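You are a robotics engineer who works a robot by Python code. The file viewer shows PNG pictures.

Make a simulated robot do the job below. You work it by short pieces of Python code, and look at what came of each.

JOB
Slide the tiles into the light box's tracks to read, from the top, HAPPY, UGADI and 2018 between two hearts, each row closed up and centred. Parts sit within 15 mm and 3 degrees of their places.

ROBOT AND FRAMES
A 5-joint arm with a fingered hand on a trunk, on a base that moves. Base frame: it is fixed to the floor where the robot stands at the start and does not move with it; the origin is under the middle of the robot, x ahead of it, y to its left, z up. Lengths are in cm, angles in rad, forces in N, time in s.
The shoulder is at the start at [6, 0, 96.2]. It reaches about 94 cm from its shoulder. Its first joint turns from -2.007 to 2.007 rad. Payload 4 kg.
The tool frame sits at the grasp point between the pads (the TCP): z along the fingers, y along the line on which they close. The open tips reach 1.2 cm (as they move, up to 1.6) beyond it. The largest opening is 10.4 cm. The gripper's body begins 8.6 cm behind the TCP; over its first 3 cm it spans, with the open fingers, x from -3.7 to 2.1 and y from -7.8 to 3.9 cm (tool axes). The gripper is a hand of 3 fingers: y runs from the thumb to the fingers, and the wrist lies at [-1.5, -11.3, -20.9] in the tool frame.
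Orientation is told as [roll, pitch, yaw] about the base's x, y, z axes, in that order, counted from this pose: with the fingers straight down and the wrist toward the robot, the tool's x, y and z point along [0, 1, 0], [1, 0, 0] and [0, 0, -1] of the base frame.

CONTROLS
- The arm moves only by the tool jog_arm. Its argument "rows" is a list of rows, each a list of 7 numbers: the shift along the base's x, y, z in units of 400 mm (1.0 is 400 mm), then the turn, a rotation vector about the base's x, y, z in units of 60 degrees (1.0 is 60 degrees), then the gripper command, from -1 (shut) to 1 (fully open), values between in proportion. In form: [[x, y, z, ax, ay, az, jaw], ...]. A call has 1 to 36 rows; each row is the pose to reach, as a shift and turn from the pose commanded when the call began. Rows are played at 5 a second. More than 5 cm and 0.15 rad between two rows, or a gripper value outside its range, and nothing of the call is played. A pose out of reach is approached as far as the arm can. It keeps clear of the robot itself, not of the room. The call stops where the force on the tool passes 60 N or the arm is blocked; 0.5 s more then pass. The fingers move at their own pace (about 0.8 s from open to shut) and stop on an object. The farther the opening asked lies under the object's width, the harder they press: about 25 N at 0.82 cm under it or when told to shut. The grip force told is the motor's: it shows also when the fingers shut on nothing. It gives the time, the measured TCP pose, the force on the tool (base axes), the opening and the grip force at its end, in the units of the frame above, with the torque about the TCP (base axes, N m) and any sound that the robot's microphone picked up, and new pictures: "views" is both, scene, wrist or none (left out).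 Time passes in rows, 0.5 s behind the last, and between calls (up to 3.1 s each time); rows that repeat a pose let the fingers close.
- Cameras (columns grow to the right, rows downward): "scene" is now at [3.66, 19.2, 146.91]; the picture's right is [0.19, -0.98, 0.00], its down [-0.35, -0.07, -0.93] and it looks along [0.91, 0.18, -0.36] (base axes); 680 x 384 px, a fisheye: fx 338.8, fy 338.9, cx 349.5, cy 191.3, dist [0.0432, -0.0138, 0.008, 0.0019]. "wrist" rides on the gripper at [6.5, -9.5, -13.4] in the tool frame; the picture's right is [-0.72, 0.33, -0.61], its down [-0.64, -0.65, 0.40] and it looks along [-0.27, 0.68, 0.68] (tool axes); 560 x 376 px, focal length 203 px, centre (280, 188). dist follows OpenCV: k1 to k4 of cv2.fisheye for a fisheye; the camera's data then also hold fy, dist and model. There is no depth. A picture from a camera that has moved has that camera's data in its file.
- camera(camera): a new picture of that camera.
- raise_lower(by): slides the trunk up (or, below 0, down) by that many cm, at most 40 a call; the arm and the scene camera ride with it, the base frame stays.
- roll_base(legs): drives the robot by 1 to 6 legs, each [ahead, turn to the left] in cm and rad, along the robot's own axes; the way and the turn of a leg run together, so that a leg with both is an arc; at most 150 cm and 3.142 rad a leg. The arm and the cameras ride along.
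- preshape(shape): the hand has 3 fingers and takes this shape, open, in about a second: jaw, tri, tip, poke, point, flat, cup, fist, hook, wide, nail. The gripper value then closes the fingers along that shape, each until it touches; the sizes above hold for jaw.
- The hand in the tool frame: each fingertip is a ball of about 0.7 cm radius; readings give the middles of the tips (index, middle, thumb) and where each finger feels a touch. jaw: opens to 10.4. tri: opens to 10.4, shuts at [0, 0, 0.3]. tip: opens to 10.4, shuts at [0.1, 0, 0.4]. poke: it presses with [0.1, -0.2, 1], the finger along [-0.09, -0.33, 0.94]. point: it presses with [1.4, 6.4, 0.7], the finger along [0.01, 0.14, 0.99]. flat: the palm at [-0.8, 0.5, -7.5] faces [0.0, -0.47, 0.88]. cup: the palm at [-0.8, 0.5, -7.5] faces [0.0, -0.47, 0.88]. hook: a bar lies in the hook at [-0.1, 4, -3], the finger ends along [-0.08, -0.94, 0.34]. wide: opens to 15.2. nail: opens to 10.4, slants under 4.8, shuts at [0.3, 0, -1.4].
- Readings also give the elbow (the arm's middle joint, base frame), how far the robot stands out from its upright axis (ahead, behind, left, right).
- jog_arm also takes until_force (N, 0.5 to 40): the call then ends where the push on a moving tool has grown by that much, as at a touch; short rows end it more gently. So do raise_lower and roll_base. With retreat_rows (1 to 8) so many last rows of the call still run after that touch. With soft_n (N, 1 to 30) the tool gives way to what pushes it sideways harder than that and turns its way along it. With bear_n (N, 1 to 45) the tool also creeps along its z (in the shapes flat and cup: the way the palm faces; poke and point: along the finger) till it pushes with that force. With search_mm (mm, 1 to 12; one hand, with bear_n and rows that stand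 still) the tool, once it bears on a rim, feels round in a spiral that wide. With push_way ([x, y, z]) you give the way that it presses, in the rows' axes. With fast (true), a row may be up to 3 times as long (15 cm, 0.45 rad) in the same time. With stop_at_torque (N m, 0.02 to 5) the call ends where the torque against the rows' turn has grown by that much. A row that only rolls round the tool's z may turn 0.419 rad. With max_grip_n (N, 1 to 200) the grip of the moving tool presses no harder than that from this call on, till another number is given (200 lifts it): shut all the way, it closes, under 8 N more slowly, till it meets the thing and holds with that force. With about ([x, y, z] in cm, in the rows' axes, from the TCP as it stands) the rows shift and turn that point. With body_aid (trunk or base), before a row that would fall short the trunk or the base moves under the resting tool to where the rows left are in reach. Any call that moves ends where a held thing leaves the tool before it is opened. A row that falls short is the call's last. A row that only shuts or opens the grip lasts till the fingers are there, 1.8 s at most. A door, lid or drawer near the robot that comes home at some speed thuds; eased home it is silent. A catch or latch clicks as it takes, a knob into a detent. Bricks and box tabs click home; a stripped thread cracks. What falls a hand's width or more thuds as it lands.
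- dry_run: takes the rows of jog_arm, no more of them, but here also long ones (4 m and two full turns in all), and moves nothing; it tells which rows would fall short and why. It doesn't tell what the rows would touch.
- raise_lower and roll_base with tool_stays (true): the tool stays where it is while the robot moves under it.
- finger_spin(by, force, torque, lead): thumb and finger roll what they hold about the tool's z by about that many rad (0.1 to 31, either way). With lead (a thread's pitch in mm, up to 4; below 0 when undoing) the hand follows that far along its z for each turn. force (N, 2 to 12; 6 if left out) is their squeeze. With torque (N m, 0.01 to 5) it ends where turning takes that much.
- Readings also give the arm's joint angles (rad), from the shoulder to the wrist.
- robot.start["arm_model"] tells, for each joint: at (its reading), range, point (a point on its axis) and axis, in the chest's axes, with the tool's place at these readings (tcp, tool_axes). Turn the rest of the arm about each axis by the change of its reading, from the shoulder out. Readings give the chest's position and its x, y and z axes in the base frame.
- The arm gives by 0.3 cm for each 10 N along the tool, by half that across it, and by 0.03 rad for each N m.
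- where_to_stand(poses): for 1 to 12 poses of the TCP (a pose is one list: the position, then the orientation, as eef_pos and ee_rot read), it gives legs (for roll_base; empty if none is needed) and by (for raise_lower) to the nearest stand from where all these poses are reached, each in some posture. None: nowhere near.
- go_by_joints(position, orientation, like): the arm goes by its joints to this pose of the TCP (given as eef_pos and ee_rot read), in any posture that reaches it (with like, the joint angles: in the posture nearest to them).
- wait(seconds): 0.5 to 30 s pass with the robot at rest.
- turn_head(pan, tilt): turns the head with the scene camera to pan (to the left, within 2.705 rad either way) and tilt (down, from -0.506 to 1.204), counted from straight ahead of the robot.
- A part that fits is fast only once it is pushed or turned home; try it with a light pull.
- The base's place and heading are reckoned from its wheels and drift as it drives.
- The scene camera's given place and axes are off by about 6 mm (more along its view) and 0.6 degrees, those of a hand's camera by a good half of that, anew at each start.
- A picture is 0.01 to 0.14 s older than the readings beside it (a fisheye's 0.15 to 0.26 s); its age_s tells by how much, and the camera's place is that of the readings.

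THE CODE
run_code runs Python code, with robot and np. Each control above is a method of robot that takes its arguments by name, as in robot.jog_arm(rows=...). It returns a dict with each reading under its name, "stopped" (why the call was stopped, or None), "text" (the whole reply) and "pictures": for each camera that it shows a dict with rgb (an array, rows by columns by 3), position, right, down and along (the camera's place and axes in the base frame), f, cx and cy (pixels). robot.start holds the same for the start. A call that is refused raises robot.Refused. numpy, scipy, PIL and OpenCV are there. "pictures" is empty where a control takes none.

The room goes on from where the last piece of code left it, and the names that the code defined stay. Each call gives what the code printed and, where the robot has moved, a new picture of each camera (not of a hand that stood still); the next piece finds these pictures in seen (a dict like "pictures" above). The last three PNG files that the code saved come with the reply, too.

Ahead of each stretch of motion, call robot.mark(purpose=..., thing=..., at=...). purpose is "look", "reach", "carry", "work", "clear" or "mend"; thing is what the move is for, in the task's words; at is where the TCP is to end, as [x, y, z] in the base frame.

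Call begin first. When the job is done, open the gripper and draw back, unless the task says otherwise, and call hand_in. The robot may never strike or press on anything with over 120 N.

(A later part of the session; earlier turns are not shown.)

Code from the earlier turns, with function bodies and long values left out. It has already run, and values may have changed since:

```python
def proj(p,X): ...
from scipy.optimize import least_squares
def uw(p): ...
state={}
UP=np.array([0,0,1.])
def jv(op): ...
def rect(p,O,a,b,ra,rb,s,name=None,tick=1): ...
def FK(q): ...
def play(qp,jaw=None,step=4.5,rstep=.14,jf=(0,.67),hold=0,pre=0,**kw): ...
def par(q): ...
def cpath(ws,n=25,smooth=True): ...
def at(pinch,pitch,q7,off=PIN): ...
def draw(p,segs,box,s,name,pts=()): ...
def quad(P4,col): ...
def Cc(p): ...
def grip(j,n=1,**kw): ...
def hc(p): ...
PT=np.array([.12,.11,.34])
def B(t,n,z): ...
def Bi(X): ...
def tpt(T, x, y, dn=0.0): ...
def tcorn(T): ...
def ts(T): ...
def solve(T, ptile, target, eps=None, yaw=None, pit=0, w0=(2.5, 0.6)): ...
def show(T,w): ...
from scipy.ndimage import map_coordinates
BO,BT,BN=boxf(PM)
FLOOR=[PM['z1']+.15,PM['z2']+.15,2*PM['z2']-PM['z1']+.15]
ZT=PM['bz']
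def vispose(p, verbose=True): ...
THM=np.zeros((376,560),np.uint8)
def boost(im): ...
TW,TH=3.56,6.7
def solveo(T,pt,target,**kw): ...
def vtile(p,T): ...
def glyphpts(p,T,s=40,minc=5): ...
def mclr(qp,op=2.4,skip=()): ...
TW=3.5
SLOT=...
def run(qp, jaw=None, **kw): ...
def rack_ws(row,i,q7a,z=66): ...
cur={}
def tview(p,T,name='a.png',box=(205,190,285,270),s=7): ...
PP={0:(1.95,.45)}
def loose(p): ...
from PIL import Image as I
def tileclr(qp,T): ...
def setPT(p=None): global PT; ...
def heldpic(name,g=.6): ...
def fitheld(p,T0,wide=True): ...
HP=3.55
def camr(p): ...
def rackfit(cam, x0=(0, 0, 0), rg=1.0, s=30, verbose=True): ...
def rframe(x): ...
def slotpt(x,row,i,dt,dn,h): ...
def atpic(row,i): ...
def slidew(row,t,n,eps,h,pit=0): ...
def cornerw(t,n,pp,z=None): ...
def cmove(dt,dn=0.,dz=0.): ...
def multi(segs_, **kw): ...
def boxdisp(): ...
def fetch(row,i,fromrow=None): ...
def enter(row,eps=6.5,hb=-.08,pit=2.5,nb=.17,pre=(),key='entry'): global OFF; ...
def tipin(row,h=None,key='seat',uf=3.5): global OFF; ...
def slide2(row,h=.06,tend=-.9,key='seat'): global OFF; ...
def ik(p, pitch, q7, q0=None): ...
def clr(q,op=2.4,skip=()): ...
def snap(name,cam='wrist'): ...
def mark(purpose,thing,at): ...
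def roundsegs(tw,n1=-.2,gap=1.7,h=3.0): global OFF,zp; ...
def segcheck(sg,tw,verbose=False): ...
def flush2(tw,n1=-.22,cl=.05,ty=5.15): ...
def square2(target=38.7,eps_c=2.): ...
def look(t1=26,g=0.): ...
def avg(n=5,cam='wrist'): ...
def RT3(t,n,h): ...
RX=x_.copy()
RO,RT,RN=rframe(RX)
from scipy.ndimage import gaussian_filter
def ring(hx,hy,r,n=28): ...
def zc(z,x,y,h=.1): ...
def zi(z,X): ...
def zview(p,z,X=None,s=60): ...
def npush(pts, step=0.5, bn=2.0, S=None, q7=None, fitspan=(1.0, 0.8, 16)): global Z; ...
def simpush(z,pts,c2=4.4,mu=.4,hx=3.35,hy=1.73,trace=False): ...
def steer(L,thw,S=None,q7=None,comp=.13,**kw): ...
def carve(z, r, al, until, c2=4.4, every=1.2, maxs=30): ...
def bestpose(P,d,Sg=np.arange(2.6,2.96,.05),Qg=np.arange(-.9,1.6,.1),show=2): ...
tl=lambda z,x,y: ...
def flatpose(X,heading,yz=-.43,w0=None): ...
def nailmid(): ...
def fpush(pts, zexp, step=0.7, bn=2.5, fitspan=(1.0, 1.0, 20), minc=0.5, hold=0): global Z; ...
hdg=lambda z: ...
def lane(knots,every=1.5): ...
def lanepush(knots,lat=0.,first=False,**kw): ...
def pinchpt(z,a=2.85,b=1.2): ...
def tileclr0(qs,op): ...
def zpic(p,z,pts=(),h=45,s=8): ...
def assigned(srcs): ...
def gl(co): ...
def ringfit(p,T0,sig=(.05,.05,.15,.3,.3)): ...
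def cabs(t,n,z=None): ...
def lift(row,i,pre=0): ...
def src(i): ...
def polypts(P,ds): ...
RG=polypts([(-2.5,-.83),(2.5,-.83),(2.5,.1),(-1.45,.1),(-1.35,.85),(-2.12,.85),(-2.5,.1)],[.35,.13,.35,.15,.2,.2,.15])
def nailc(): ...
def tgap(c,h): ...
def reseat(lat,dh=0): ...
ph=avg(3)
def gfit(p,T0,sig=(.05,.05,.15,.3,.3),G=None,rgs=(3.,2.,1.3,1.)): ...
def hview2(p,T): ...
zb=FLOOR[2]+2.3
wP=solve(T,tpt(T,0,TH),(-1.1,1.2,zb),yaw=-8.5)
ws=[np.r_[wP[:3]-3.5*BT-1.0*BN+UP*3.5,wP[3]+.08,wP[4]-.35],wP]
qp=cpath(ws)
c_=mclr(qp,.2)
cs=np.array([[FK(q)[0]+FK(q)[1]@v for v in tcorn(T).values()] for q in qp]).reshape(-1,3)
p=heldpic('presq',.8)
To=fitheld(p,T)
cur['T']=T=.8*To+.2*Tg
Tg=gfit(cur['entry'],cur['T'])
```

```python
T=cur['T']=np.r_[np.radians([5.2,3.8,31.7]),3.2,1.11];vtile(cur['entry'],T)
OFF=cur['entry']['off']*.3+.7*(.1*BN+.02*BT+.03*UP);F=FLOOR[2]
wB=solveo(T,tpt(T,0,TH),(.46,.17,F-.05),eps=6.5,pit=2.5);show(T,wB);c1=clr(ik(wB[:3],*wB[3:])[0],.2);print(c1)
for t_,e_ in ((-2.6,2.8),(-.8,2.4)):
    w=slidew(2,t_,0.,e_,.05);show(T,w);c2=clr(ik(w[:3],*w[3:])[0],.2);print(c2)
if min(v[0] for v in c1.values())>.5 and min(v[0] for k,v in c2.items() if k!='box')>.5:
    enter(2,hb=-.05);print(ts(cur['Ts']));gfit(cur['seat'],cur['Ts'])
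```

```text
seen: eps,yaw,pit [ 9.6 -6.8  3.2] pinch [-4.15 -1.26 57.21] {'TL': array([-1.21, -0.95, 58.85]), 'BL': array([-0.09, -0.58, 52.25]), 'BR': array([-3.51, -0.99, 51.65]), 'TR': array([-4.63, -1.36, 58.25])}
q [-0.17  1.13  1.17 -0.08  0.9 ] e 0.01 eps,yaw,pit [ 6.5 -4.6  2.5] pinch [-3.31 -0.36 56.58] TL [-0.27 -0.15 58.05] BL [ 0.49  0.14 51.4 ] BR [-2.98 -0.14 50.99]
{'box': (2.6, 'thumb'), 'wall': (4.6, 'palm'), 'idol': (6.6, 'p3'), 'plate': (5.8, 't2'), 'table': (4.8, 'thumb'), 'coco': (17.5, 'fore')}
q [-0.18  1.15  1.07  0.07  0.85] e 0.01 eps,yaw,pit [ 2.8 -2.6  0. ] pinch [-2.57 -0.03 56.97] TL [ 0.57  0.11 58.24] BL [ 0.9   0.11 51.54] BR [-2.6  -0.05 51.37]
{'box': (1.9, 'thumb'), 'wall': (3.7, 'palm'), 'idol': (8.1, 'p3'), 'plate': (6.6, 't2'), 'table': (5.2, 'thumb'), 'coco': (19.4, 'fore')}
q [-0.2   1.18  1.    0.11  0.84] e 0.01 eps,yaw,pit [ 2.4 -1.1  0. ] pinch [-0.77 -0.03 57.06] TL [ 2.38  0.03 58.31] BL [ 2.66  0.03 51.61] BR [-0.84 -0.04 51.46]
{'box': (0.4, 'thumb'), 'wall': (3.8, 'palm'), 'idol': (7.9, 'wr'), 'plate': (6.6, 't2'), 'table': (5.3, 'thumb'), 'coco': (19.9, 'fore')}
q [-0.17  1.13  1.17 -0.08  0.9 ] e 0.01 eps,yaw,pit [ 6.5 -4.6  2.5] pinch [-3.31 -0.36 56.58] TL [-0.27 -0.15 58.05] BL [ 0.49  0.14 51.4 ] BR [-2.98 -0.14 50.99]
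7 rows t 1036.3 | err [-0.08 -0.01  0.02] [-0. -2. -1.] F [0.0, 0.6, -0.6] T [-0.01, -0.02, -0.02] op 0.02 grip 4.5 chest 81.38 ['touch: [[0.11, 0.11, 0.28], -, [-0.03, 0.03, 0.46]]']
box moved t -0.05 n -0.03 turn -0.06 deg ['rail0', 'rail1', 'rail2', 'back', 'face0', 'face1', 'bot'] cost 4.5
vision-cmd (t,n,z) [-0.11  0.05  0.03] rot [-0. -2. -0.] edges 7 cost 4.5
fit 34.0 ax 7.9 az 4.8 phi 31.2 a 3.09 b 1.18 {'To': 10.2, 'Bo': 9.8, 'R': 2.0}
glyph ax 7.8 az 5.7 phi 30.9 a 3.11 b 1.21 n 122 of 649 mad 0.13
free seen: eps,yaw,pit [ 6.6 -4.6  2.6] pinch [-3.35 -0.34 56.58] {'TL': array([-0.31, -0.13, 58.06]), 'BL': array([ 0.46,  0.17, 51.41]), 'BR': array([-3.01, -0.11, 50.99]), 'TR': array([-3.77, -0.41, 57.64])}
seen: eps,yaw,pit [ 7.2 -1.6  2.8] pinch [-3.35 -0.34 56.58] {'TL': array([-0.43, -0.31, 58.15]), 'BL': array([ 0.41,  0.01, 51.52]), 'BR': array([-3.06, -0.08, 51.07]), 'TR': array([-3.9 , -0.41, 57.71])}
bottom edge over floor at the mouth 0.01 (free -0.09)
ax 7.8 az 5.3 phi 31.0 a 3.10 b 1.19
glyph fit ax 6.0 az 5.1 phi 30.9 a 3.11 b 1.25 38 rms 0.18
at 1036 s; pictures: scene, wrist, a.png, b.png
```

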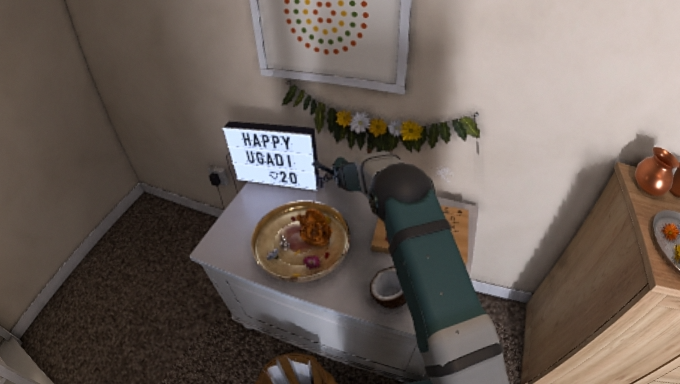

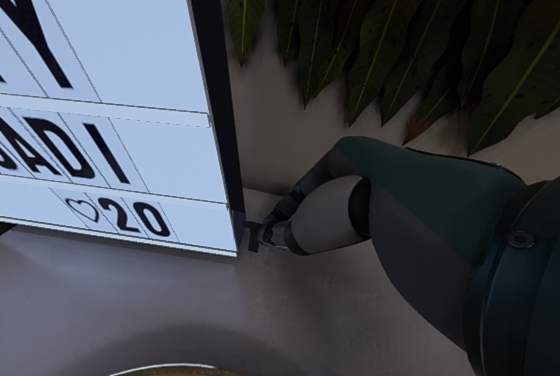

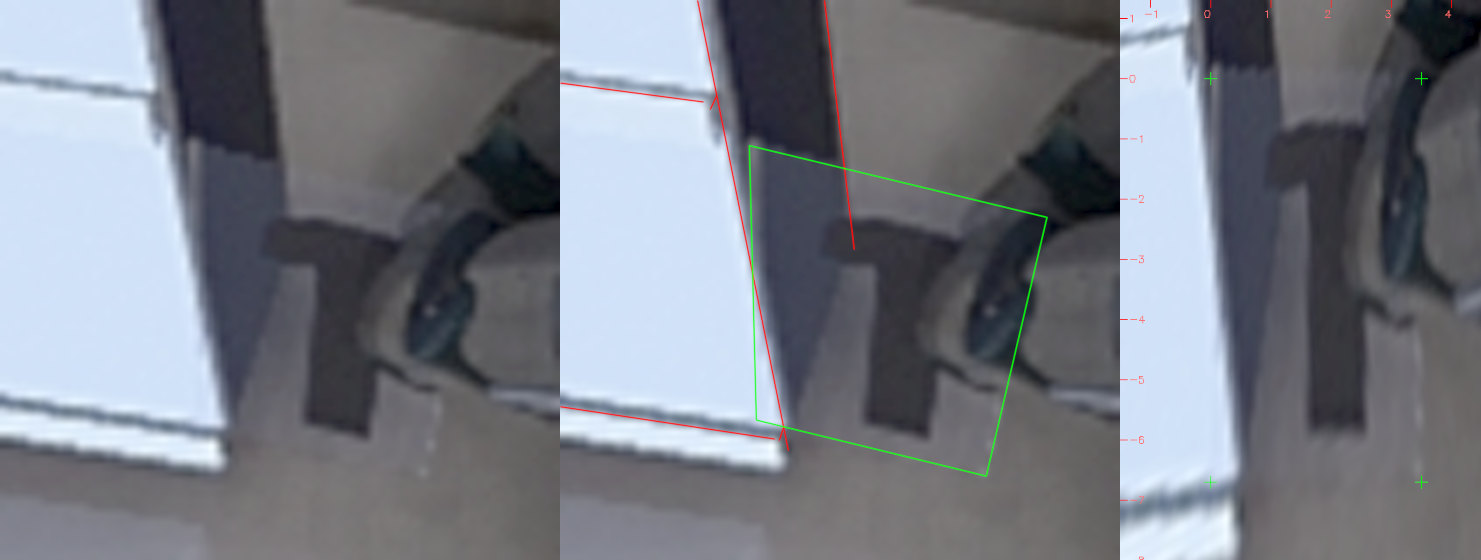

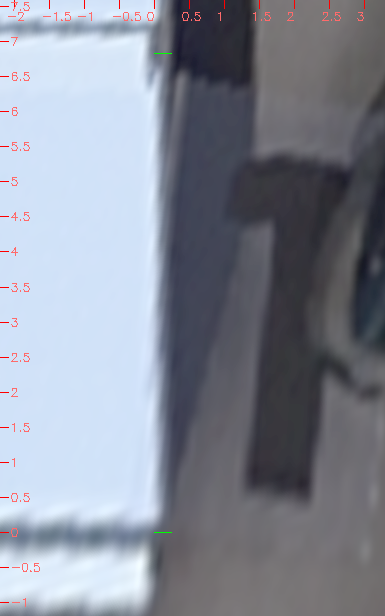

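```python
cur['T']=(cur['T']+cur['Ts'])/2
mark('carry','tile 1 into its track',B(-.8,-.1,FLOOR[2]+5.5))
tipin(2,h=-.05);print(ts(cur['Ts']));gfit(cur['seat'],cur['Ts']);boxdisp()
```

```text
q [-0.17  1.14  1.11  0.02  0.89] e 0.01 eps,yaw,pit [ 5.3 -3.2  0.3] pinch [-3.26 -0.   56.6 ] TL [-0.23  0.17 58.03] BL [ 0.39  0.2  51.36] BR [-3.09  0.01 51.04]
q [-0.18  1.15  1.06  0.08  0.84] e 0.01 eps,yaw,pit [ 2.8 -0.8  0. ] pinch [-2.48  0.01 56.79] TL [ 0.61  0.05 58.1 ] BL [ 0.94  0.05 51.41] BR [-2.56  0.   51.23]
6 rows t 1037.8 | err [-0.09 -0.1  -0.05] [-1. -1.  0.] F [-0.1, 0.1, 1.6] T [-0.02, -0.02, 0.01] op 0.02 grip 4.7 chest 81.38 ['touch: [[0.0, 0.17, 0.41], -, [0.12, -0.02, 0.35]]']
box moved t 0.02 n -0.02 turn 0.03 deg ['rail0', 'rail1', 'rail2', 'back', 'face0', 'face1', 'bot'] cost 4.6
vision-cmd (t,n,z) [-0.11  0.06 -0.08] rot [ 0. -3. -0.] edges 7 cost 4.6
fit 48.4 ax 9.8 az 5.4 phi 28.6 a 3.00 b 1.12 {'L': 10.2, 'To': 9.3, 'Bo': 10.1, 'R': 1.9}
glyph ax 9.0 az 5.5 phi 28.7 a 3.09 b 1.11 n 162 of 649 mad 0.24
free seen: eps,yaw,pit [ 2.9 -0.8  0.1] pinch [-2.59  0.07 56.72] {'TL': array([ 0.49,  0.12, 58.03]), 'BL': array([ 0.83,  0.13, 51.34]), 'BR': array([-2.66,  0.08, 51.16]), 'TR': array([-3.  ,  0.07, 57.85])}
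seen: eps,yaw,pit [5.6 2.1 0.8] pinch [-2.59  0.07 56.72] {'TL': array([ 0.33, -0.05, 58.12]), 'BL': array([ 0.98,  0.04, 51.45]), 'BR': array([-2.5 ,  0.16, 51.11]), 'TR': array([-3.15,  0.08, 57.78])}
bottom edge over floor at the mouth -0.09 (free -0.16)
ax 9.4 az 5.5 phi 28.7 a 3.05 b 1.11
glyph fit ax 9.6 az 6.6 phi 28.9 a 3.10 b 1.28 38 rms 0.13
box from start: end t 0.11 n 0.38, middle t 0.08 n 0.55, turn -0.7
at 1038 s; pictures: scene, wrist, a.png, b.png
```

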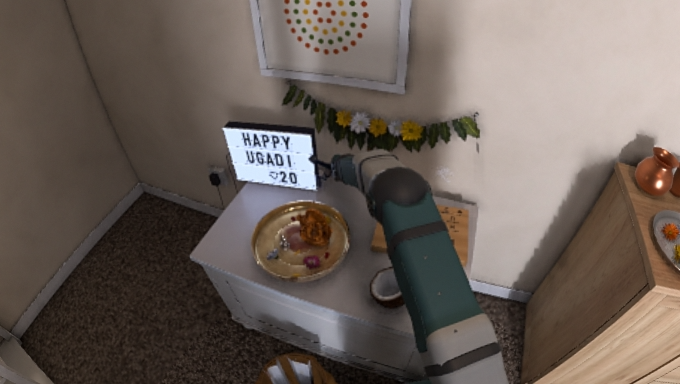

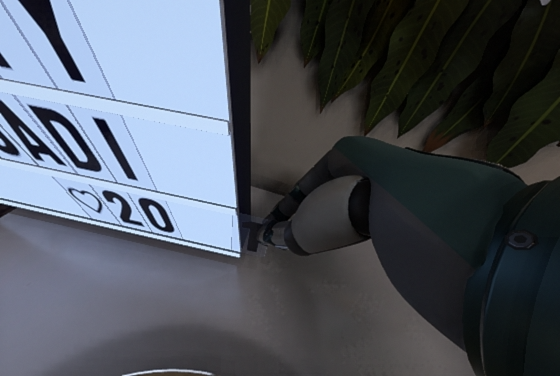

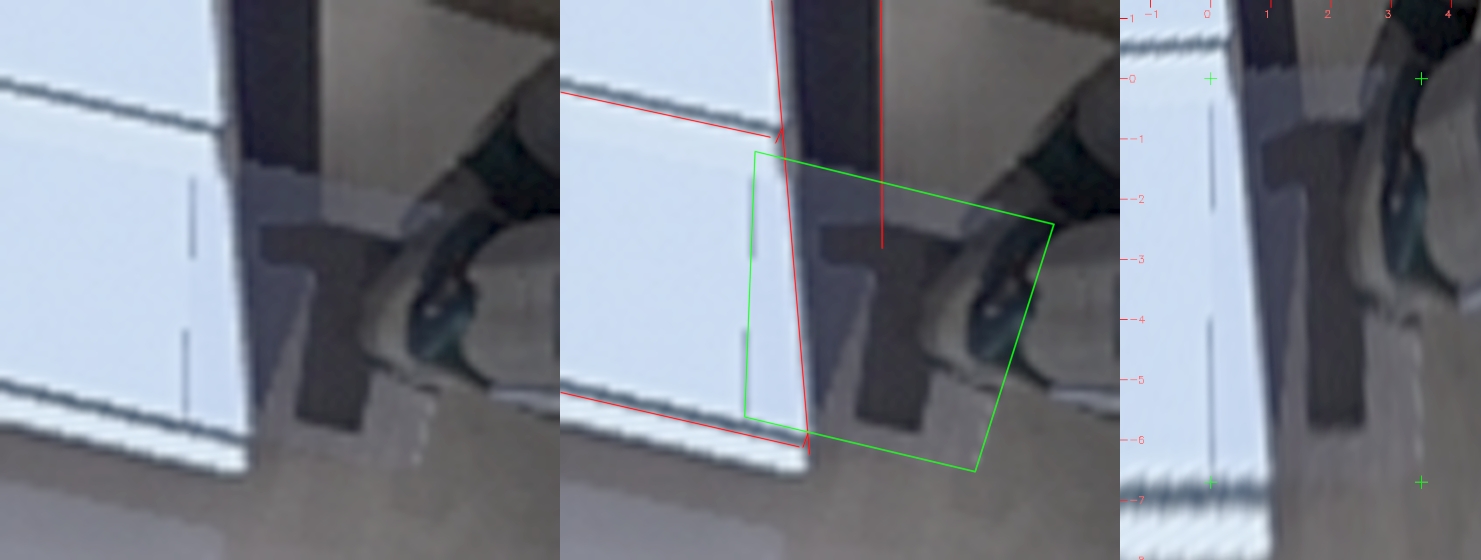

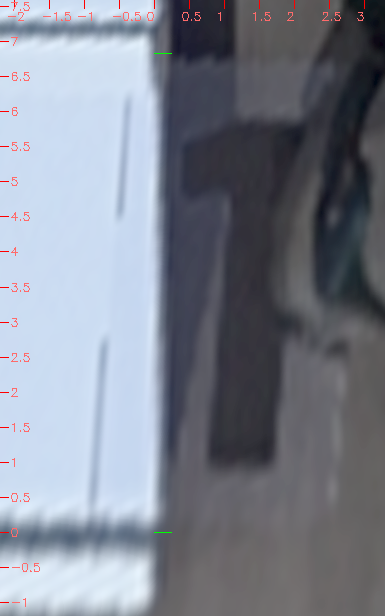

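```python
T=cur['T']=np.r_[np.radians([8.3,5.2,29.3]),3.08,1.16];a_,c_=vtile(cur['seat'],T);h_=c_['BL'][2]-c_['BL'][0]*np.tan(np.radians(a_[0]))-FLOOR[2];print(h_)
slide2(2,h=h_+.12,tend=-.72);print(state['r'].get('touch'));Tg=gfit(cur['in'],T);vtile(cur['in'],Tg);boxdisp()
p=cur['in'];loose(p);rect(p['lcam'],B(0,-.08,0),-BT,UP,(-7.5,2.5),(50,59.5),80,'c.png',1)
```

```text
seen: eps,yaw,pit [4.9 1.  0.5] pinch [-2.59  0.07 56.72] {'TL': array([ 0.38,  0.01, 58.14]), 'BL': array([ 0.95,  0.06, 51.46]), 'BR': array([-2.53,  0.13, 51.16]), 'TR': array([-3.11,  0.07, 57.84])}
-0.06897948739089088
q [-0.18  1.16  1.03  0.12  0.81] e 0.01 eps,yaw,pit [2.9 2.5 0. ] pinch [-2.4  -0.03 56.94] TL [ 0.61 -0.17 58.25] BL [ 0.95 -0.17 51.56] BR [-2.54 -0.01 51.38]
q [-0.2   1.19  0.97  0.16  0.8 ] e 0.01 eps,yaw,pit [2.4 4.1 0. ] pinch [-0.68 -0.1  57.08] TL [ 2.34 -0.32 58.37] BL [ 2.63 -0.32 51.67] BR [-0.86 -0.07 51.53]
9 rows t 1039.8 | err [-0.1   0.04 -0.01] [ 0. -3. -3.] F [-0.1, 0.0, -0.7] T [0.0, 0.0, -0.02] op 0.02 grip 3.7 chest 81.38 ['touch: [[0.14, 0.12, 0.38], -, [0.06, 0.06, 0.41]]']
box moved t 0.10 n -0.05 turn -0.07 deg ['rail0', 'rail1', 'rail2', 'back', 'face0', 'face1', 'bot'] cost 7.8
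vision-cmd (t,n,z) [-0.03 -0.03 -0.1 ] rot [ 3. -4. -2.] edges 7 cost 7.9
seen: eps,yaw,pit [2.7 4.  0.1] pinch [-0.76 -0.1  56.98] {'TL': array([ 2.25, -0.32, 58.28]), 'BL': array([ 2.57, -0.31, 51.59]), 'BR': array([-0.92, -0.06, 51.43]), 'TR': array([-1.23, -0.07, 58.12])}
[[0.14, 0.12, 0.38], None, [0.06, 0.06, 0.41]]
glyph fit ax 3.8 az 0.9 phi 30.1 a 3.06 b 1.09 35 rms 0.26
seen: eps,yaw,pit [ 1.9 -2.   1.5] pinch [-0.76 -0.1  56.98] {'TL': array([ 2.26, -0.02, 58.17]), 'BL': array([ 2.48,  0.16, 51.48]), 'BR': array([-1.02,  0.03, 51.36]), 'TR': array([-1.23, -0.14, 58.06])}
box from start: end t 0.17 n 0.34, middle t 0.14 n 0.53, turn -0.7
at 1040 s; pictures: scene, wrist, a.png, b.png, c.png
```

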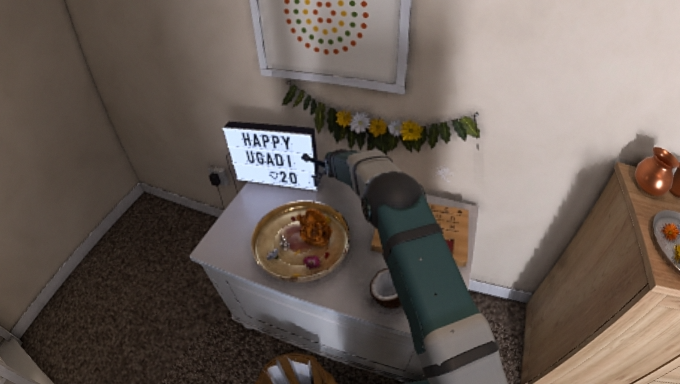

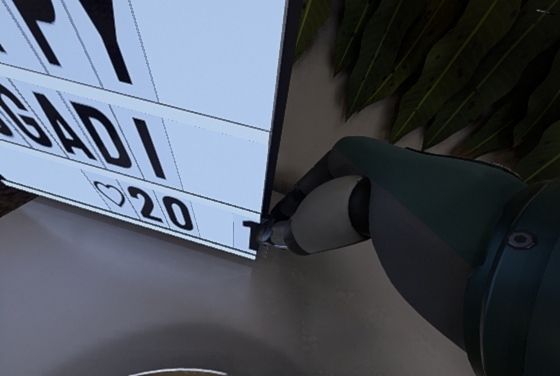

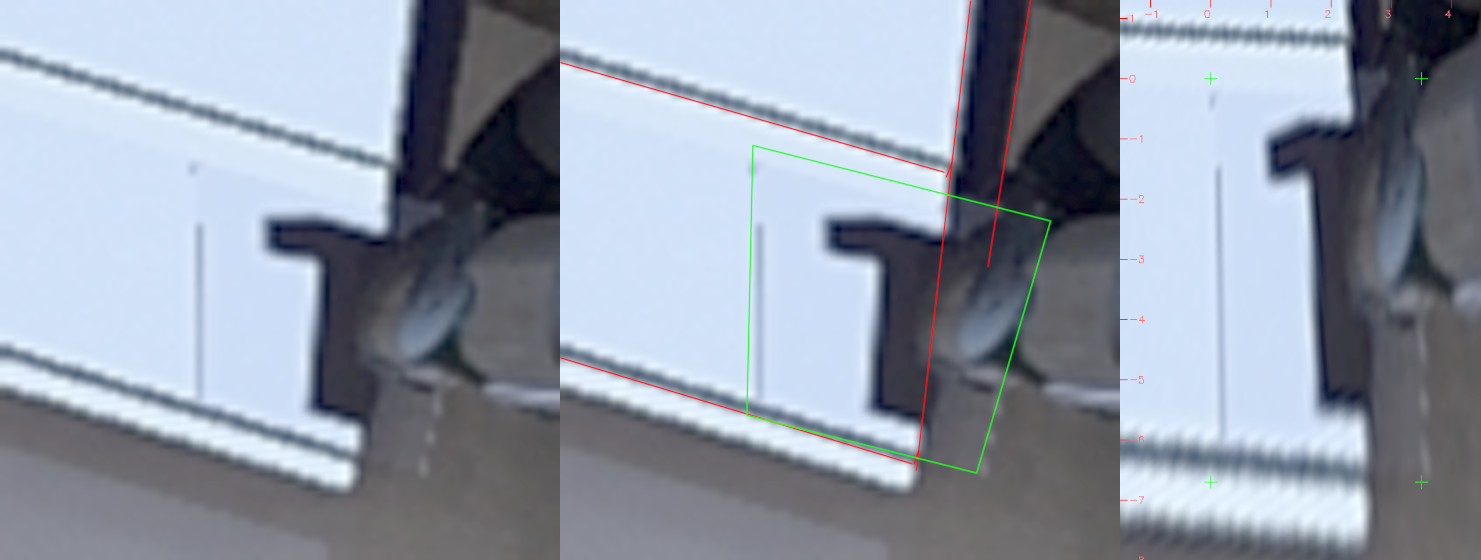

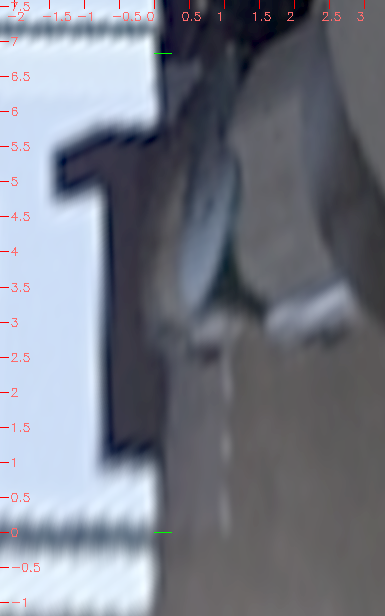

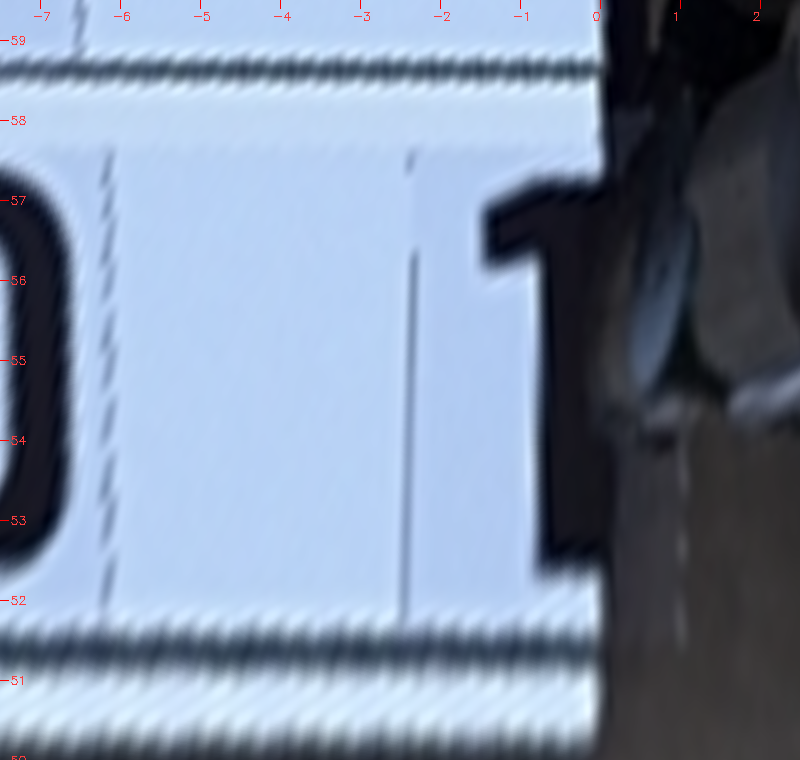

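```python
mark('clear','let go of tile 1',state['p'])
r=grip(jv(2.6),2);print(r['fingertips'],r.get('touch'))
p=avg(3);vispose(p);loose(p);cur['rel']=p;p['lcam']['rgb']=p['rgb'];rect(p['lcam'],B(0,-.08,0),-BT,UP,(-7.5,2.5),(50,59.5),80,'c.png',1)
sg=roundsegs(-1.1);print(segcheck(sg,-1.1,True))
```

```text
2 rows t 1041.2 | err [-0.1   0.03 -0.01] [ 0. -3. -3.] F [0.7, -0.2, 0.7] T [-0.01, -0.05, -0.01] op 2.68 grip 0.1 chest 81.38 ['mean force: [-0.14, 0.01, 0.21]']
[[0.11, 2.12, 0.4], [-0.85, -0.37, -4.81], [-0.01, -2.08, 0.34]] None
vision-cmd (t,n,z) [-0.04 -0.03 -0.09] rot [ 3. -4. -2.] edges 7 cost 8.2
2.6 [-1.36  1.83 57.03] (1.2, 'thumb')
2.6 [-2.31  1.8  57.03] (1.37, 'thumb')
3.2 [-3.82  1.71 57.02] (2.67, 'thumb')
4.0 [-4.94  1.15 56.85] (3.93, 'i1')
4.5 [-5.22  0.9  56.67] (3.98, 'i1')
4.9 [-5.26  0.74 56.48] (3.82, 'i1')
5.3 [-5.18  0.61 56.3 ] (3.56, 'i1')
5.8 [-5.03  0.49 56.12] (3.17, 'i2')
6.2 [-4.89  0.39 55.95] (2.65, 'i2')
6.8 [-4.79  0.37 55.82] (2.27, 'i2')
7.5 [-4.73  0.36 55.64] (1.99, 'i2')
8.2 [-4.65  0.31 55.41] (1.77, 'i2')
8.8 [-4.46  0.18 55.14] (1.6, 'i2')
9.4 [-4.13 -0.05 54.84] (1.49, 'i2')
9.6 [-3.63 -0.25 54.61] (1.27, 'i2')
9.6 [-3.04 -0.24 54.49] (0.9, 'i1')
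9.6 [-2.85 -0.24 54.45] (0.73, 'i1')
17 {'box': (1.4, 'i1'), 'wall': (3.6, 'palm'), 'idol': (2.1, 'cam'), 'plate': (3.0, 't1'), 'table': (3.7, 'thumb'), 'coco': (19.7, 'fore')} tile (0.73, 'i1')
(1.4, 0.73)
at 1041 s; pictures: scene, wrist, c.png
```

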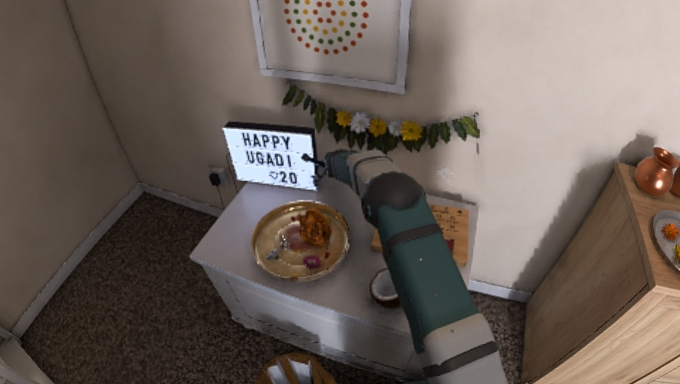

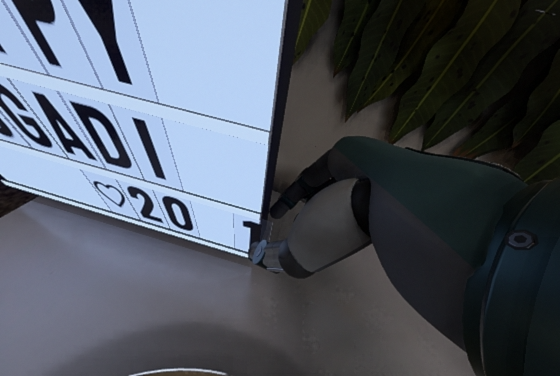

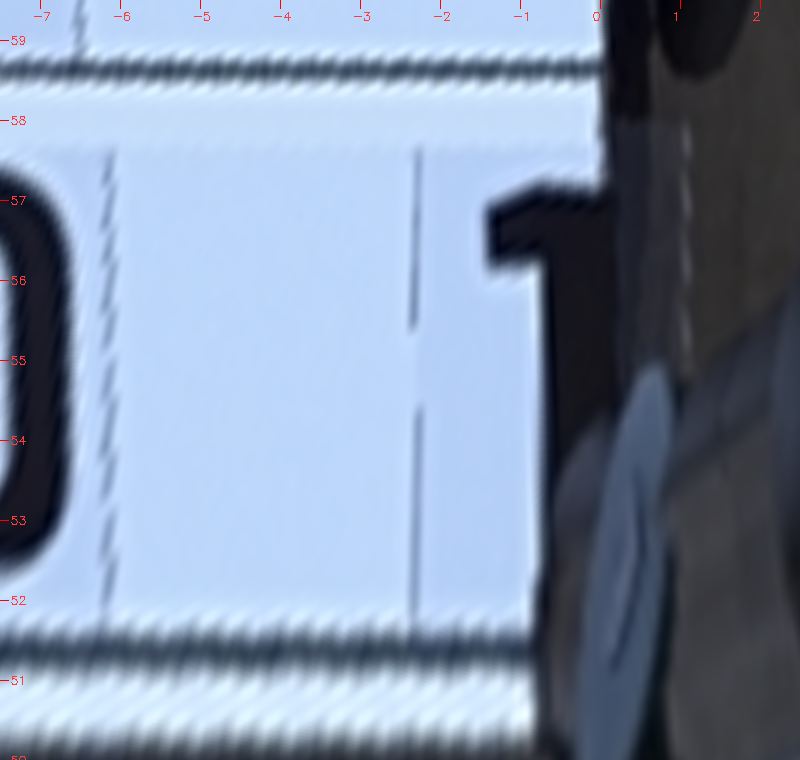

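```python
def flushit(tw,nm,t1=18):
    global OFF
    sg=roundsegs(tw);a_,b_=segcheck(sg,tw);assert a_>.8 and b_>.6
    OFF=.05*BN+.07*BT;sg2=sg+flush2(tw);qs,n_=multi(sg2,dry=True);assert n_<=36
    mark('work','push tile %s along its track'%nm,cornerw(2.9,0.,PP[2]))
    r=multi(sg2);print(r.get('touch'));look(t1=t1,g=.6);boxdisp()
    rect(cur['push']['lcam'],B(0,-.08,0),-BT,UP,(-t1+.5,1.5),(50,59),60,'b.png',1)
flushit(-1.15,'1')
```

```text
17 {'box': (1.4, 'i1'), 'wall': (3.6, 'palm'), 'idol': (2.1, 'cam'), 'plate': (3.0, 't1'), 'table': (3.7, 'thumb'), 'coco': (19.7, 'fore')} tile (0.73, 'i1')
28 rows t 1047.3 | err [-0.13 -0.09  0.05] [ 4. -1. -6.] F [0.5, 0.7, 0.6] T [-0.02, 0.01, 0.04] op 9.32 grip 0.0 chest 81.38 []
None
box moved t -0.05 n 0.06 turn 0.21 deg ['rail0', 'rail1', 'rail2', 'left2', 'bot'] cost 12.0
vision-cmd (t,n,z) [-0.1  -0.1   0.02] rot [ 5. -1. -6.] edges 5 cost 12.0
nail corner [-0.97 -0.29 54.28] nominal [-0.53 -0.12 54.2 ] tips [-0.03  4.99  0.45]
box from start: end t 0.13 n 0.38, middle t 0.11 n 0.54, turn -0.6
at 1047 s; pictures: scene, wrist, a.png, b.png
```

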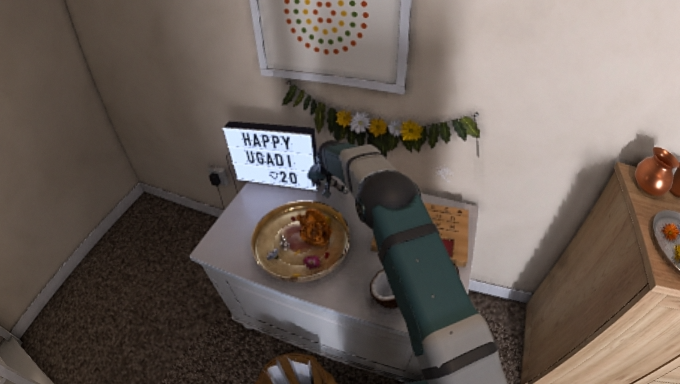

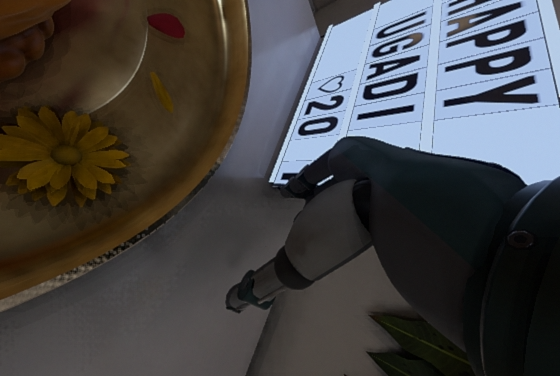

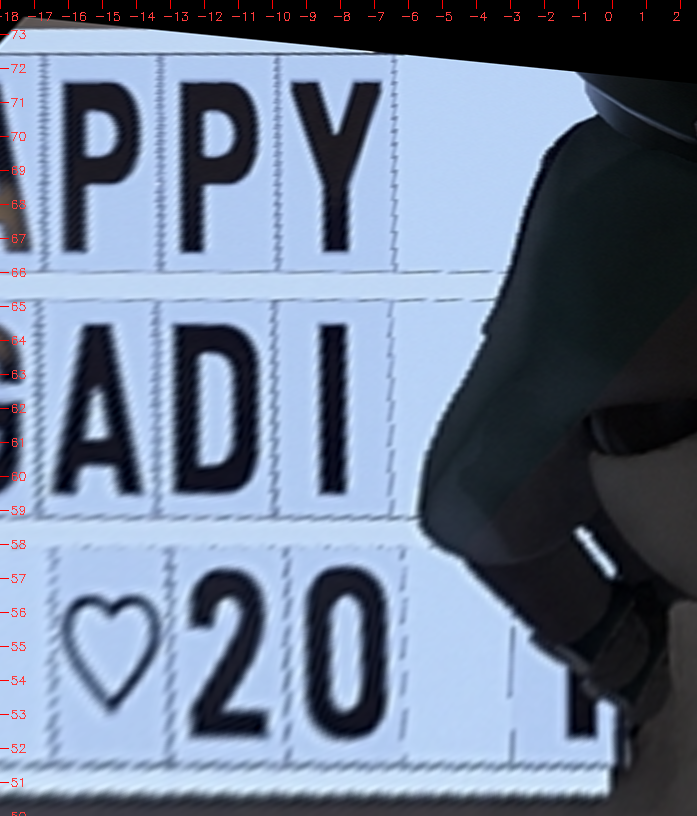

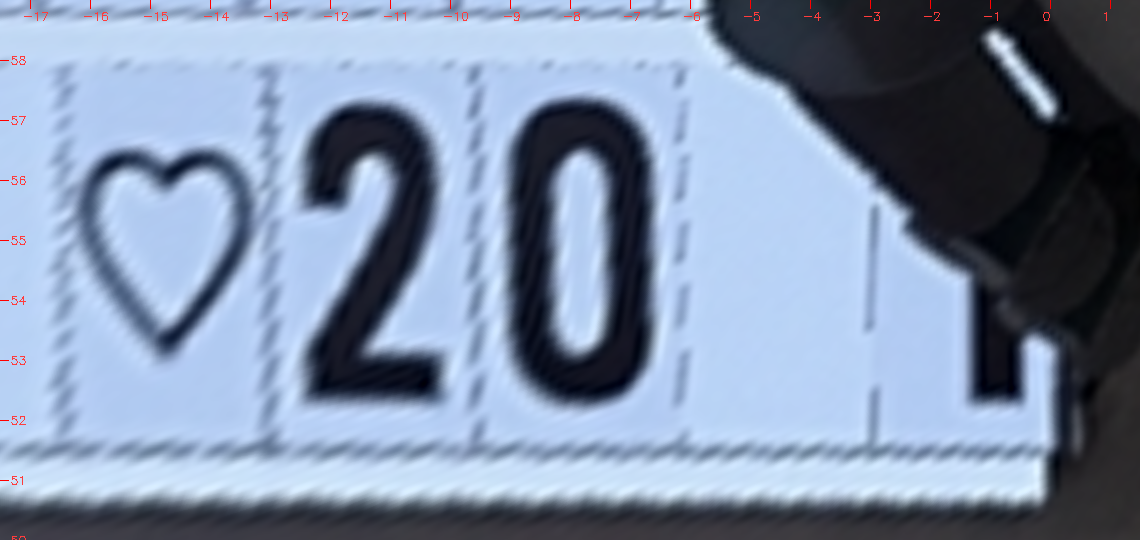

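```python
t,n,z=cur['nc']
w1=[cmove(.1,.24,-.08)];w2=[cmove(1.5,.28,-.08),cmove(3.5-t,.34,-.08)]
mark('work','push tile 1 along its track',w2[-1])
r=multi([dict(ws=w1,step=.2),dict(ws=w2,step=.4)]);print(r['fingertips'][0],r.get('touch'))
look(t1=19,g=.8);boxdisp()
rect(cur['push']['lcam'],B(0,-.08,0),-BT,UP,(-18.5,1.5),(50,59),58,'b.png',1)
```

```text
16 rows t 1050.8 | err [-0.2  -0.   -0.18] [ 3.  1. -4.] F [0.4, 0.1, -0.2] T [-0.02, 0.0, 0.01] op 9.32 grip 0.1 chest 81.38 []
[0.03, 5.49, 0.4] None
box moved t 0.10 n 0.31 turn 0.79 deg ['rail0', 'rail1', 'rail2', 'left1', 'face2', 'left2', 'bot'] cost 12.9
vision-cmd (t,n,z) [-0.03 -0.17 -0.12] rot [ 5.  1. -5.] edges 7 cost 13.1
nail corner [ 3.93 -0.06 53.97] nominal [ 3.92 -0.06 53.97] tips [0.03 5.49 0.4 ]
box from start: end t 0.21 n 0.63, middle t 0.21 n 0.62, turn 0.0
at 1051 s; pictures: scene, wrist, a.png, b.png
```

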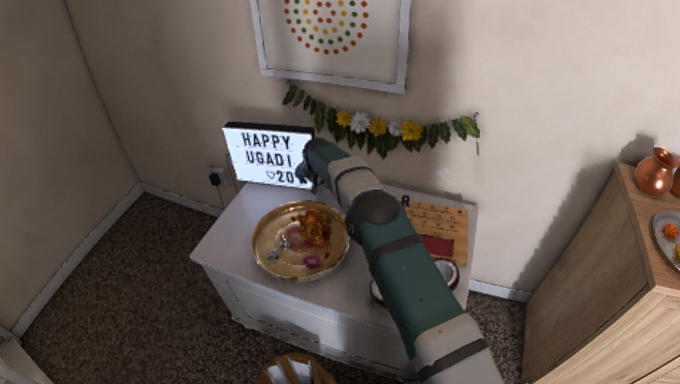

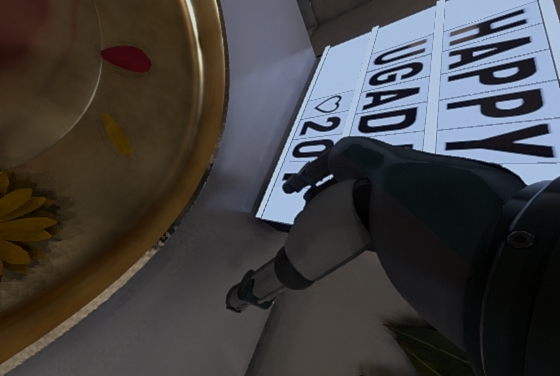

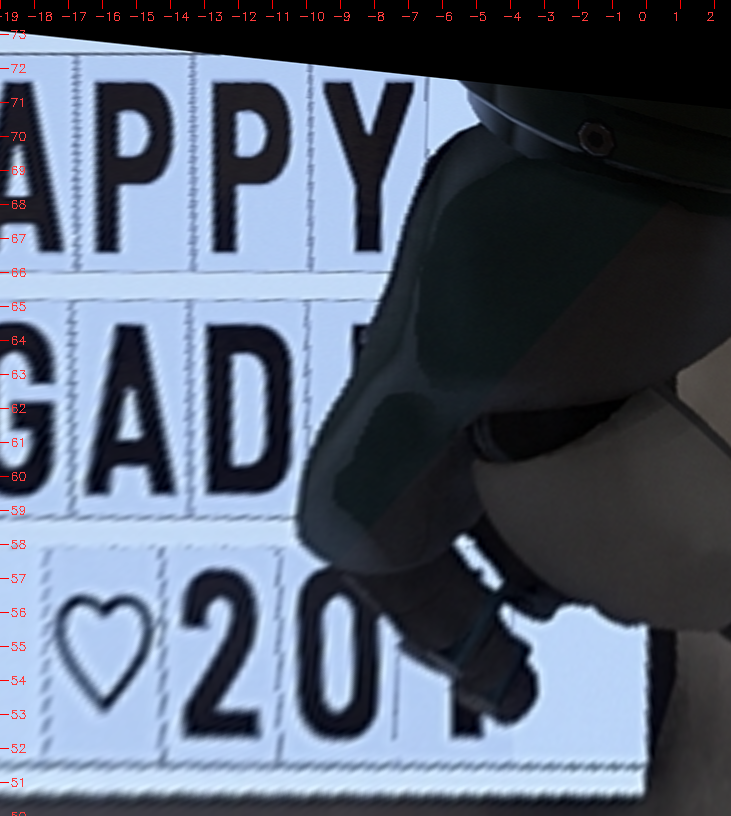

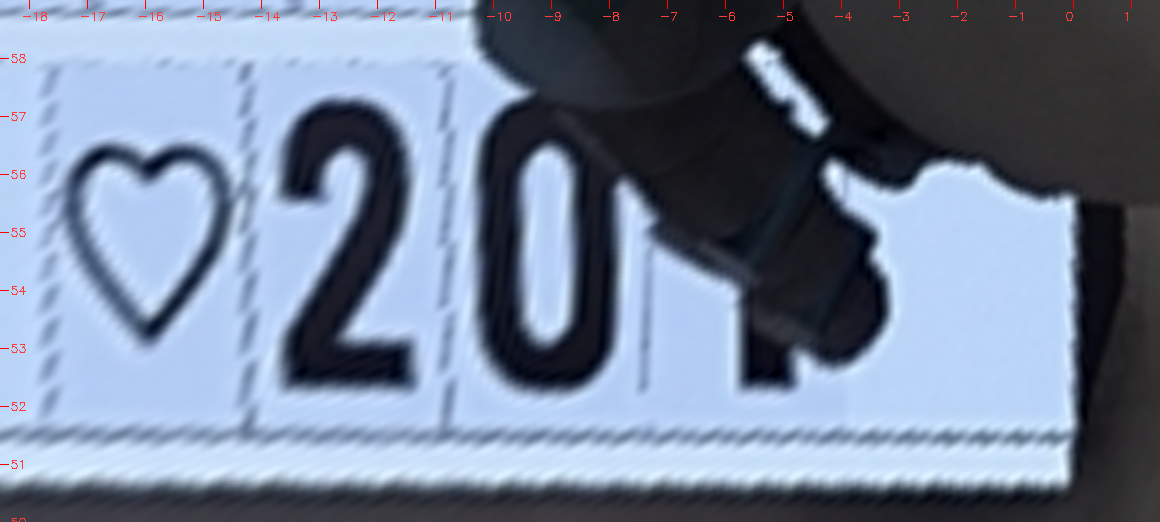

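```python
t,n,z=cur['nc']
w2=[cmove(.5,.04),cmove(5.95-t,.07)]
mark('work','push tile 1 along its track',w2[-1])
r=multi([dict(ws=w2,step=.45)]);print(r['fingertips'][0],r.get('touch'))
look(t1=21,g=.8);boxdisp()
rect(cur['push']['lcam'],B(0,-.08,0),-BT,UP,(-21,1.5),(50,59),52,'b.png',1)
```

```text
6 rows t 1052.5 | err [-0.29 -0.1  -0.01] [ 3.  4. -5.] F [0.7, -0.1, -0.1] T [-0.03, 0.0, 0.04] op 9.32 grip 0.1 chest 81.38 []
[0.03, 5.49, 0.4] None
box moved t -0.03 n 0.05 turn 0.14 deg ['rail0', 'rail1', 'rail2', 'back', 'face1', 'left1', 'face2', 'left2', 'bot'] cost 14.8
vision-cmd (t,n,z) [-0.17 -0.21 -0.03] rot [ 6.  4. -5.] edges 9 cost 14.7
nail corner [ 5.84 -0.03 54.03] nominal [ 5.83 -0.04 54.04] tips [0.03 5.49 0.4 ]
box from start: end t 0.19 n 0.68, middle t 0.19 n 0.64, turn 0.2
at 1052 s; pictures: scene, wrist, a.png, b.png
```

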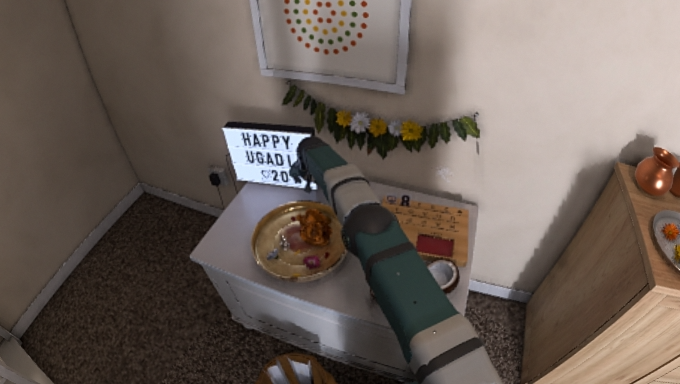

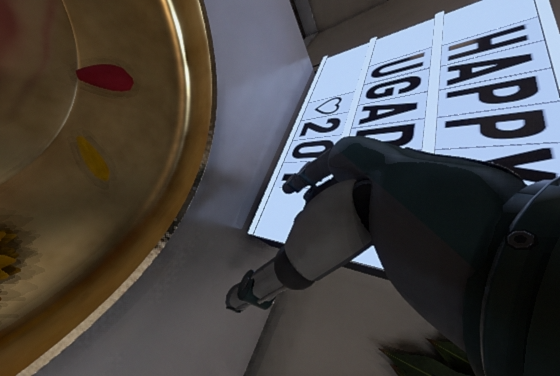

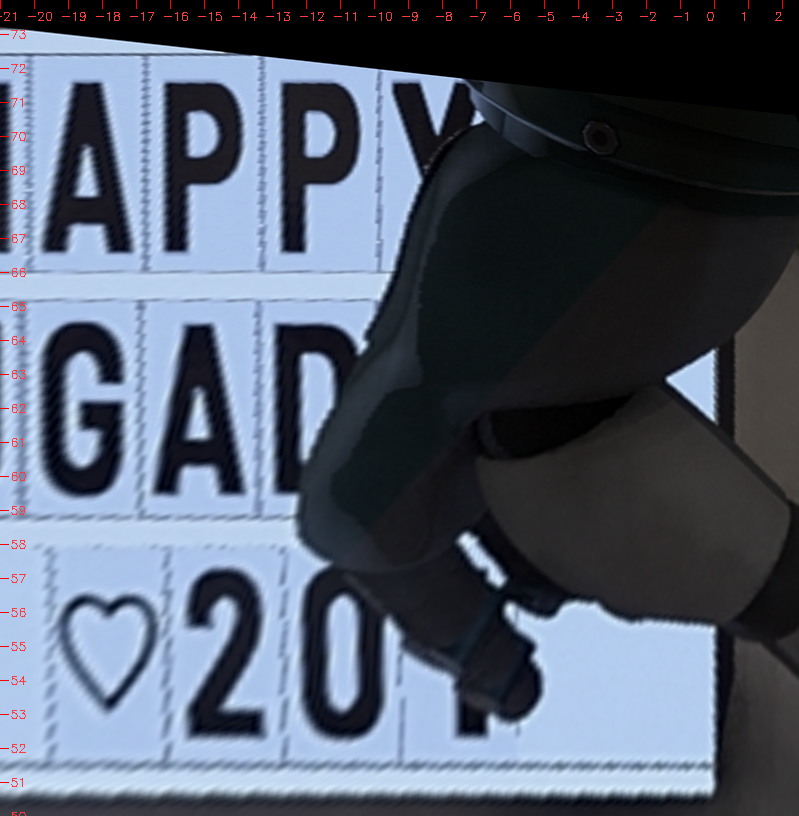

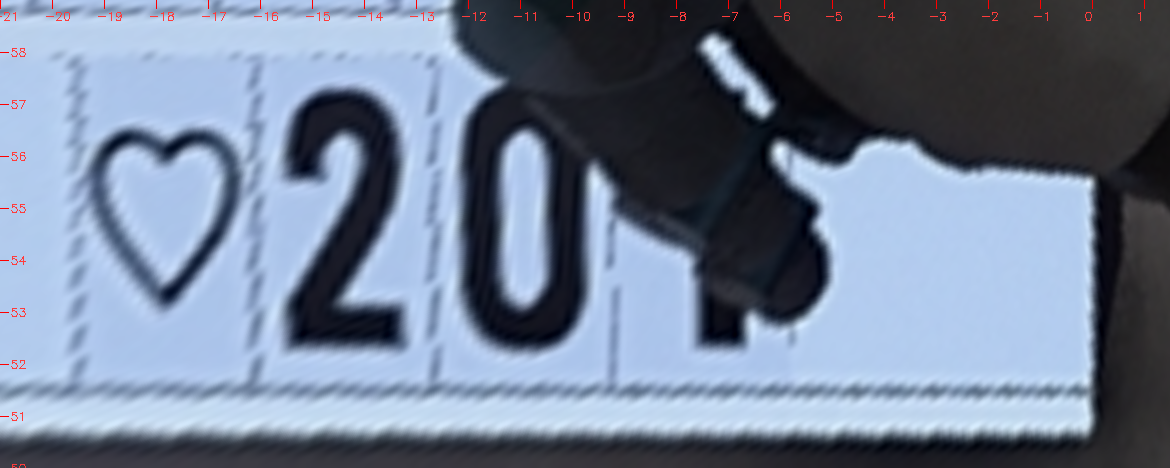

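```python
DT=1.18
def torack(row,i,first,z=66,jf=(.3,.65),go=True,pre=()):
    global RO,RT,RN,RX
    setPT();ws,wg=rack_ws(row,i,first[-1][4],z)
    sg=list(pre)+[dict(ws=first+ws,jaw=jv(2.5),jf=jf,rstep=.145)];qp,n_=multi(sg,dry=True);k=len(qp)-len(cpath(first+ws)) if not pre else len(qp)-25*len(first+ws)
    c_=mclr(qp[k:],3.);print(n_,c_)
    low=min([min((FK(q)[0]+FK(q)[1]@np.array(t))[2] for t in([0,2,.4],[0,-2,.4])) for q in qp if uw(FK(q)[0])[0]<34]);print('lowest tip over the rack %.1f'%low)
    if not go:return
    assert min(v[0] for v in c_.values())>.4 and low>59.4
    mark('reach','tile '+SLOT[row][i][0],wg)
    r=multi(sg)
    assert not r['stopped']
    p=snap('pre');x,_=rackfit(Cc(p),RX);xr,fr=rackfit(camr(p),RX)
    assert np.linalg.norm(slotpt(x,row,i,0,0,0)-slotpt(RX,row,i,0,0,0))<.7
    RX=(RX+xr)/2;RO,RT,RN=rframe(RX)
    dz=(p['tp']-FK(p['qc'])[0])[2]
    wg=at(slotpt(x,row,i,DT,.0,HP-dz*.4+.06),wg[3],wg[4],PT)
    r=play(cpath([wg]),step=1.3);assert not r.get('touch')
    atpic(row,i)
fetch(2,4)
```

```text
20 {'box': (0.7, 'mid'), 'wall': (3.1, 'wr'), 'idol': (1.6, 'cam'), 'plate': (4.2, 't1'), 'table': (4.1, 'thumb'), 'coco': (16.0, 'i3')}
lowest tip over the rack 59.7
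20 rows t 1056.9 | err [-0.14 -0.02 -0.2 ] [ 2. -0.  0.] F [-0.4, 0.2, -0.1] T [0.0, -0.04, 0.05] op 2.51 grip 0.0 chest 81.38 []
rack at t 0.26 n -4.51 turn 5.40 deg, 11 labels, rms 0.02
rack at t 0.16 n -4.56 turn 5.47 deg, 11 labels, rms 0.03
4 rows t 1058.1 | err [-0.22 -0.05 -0.09] [-2. -3. -3.] F [-0.5, 0.6, -0.5] T [-0.03, 0.01, -0.02] op 2.51 grip 0.0 chest 81.38 []
rack at t 0.32 n -4.50 turn 5.67 deg, 10 labels, rms 0.02
pinch from slot middle [1.11 0.03 3.69] read h 3.60 [0.07 2.02 0.41] [ 0.02 -2.14  0.29]
at 1058 s; pictures: scene, wrist, a.png
```

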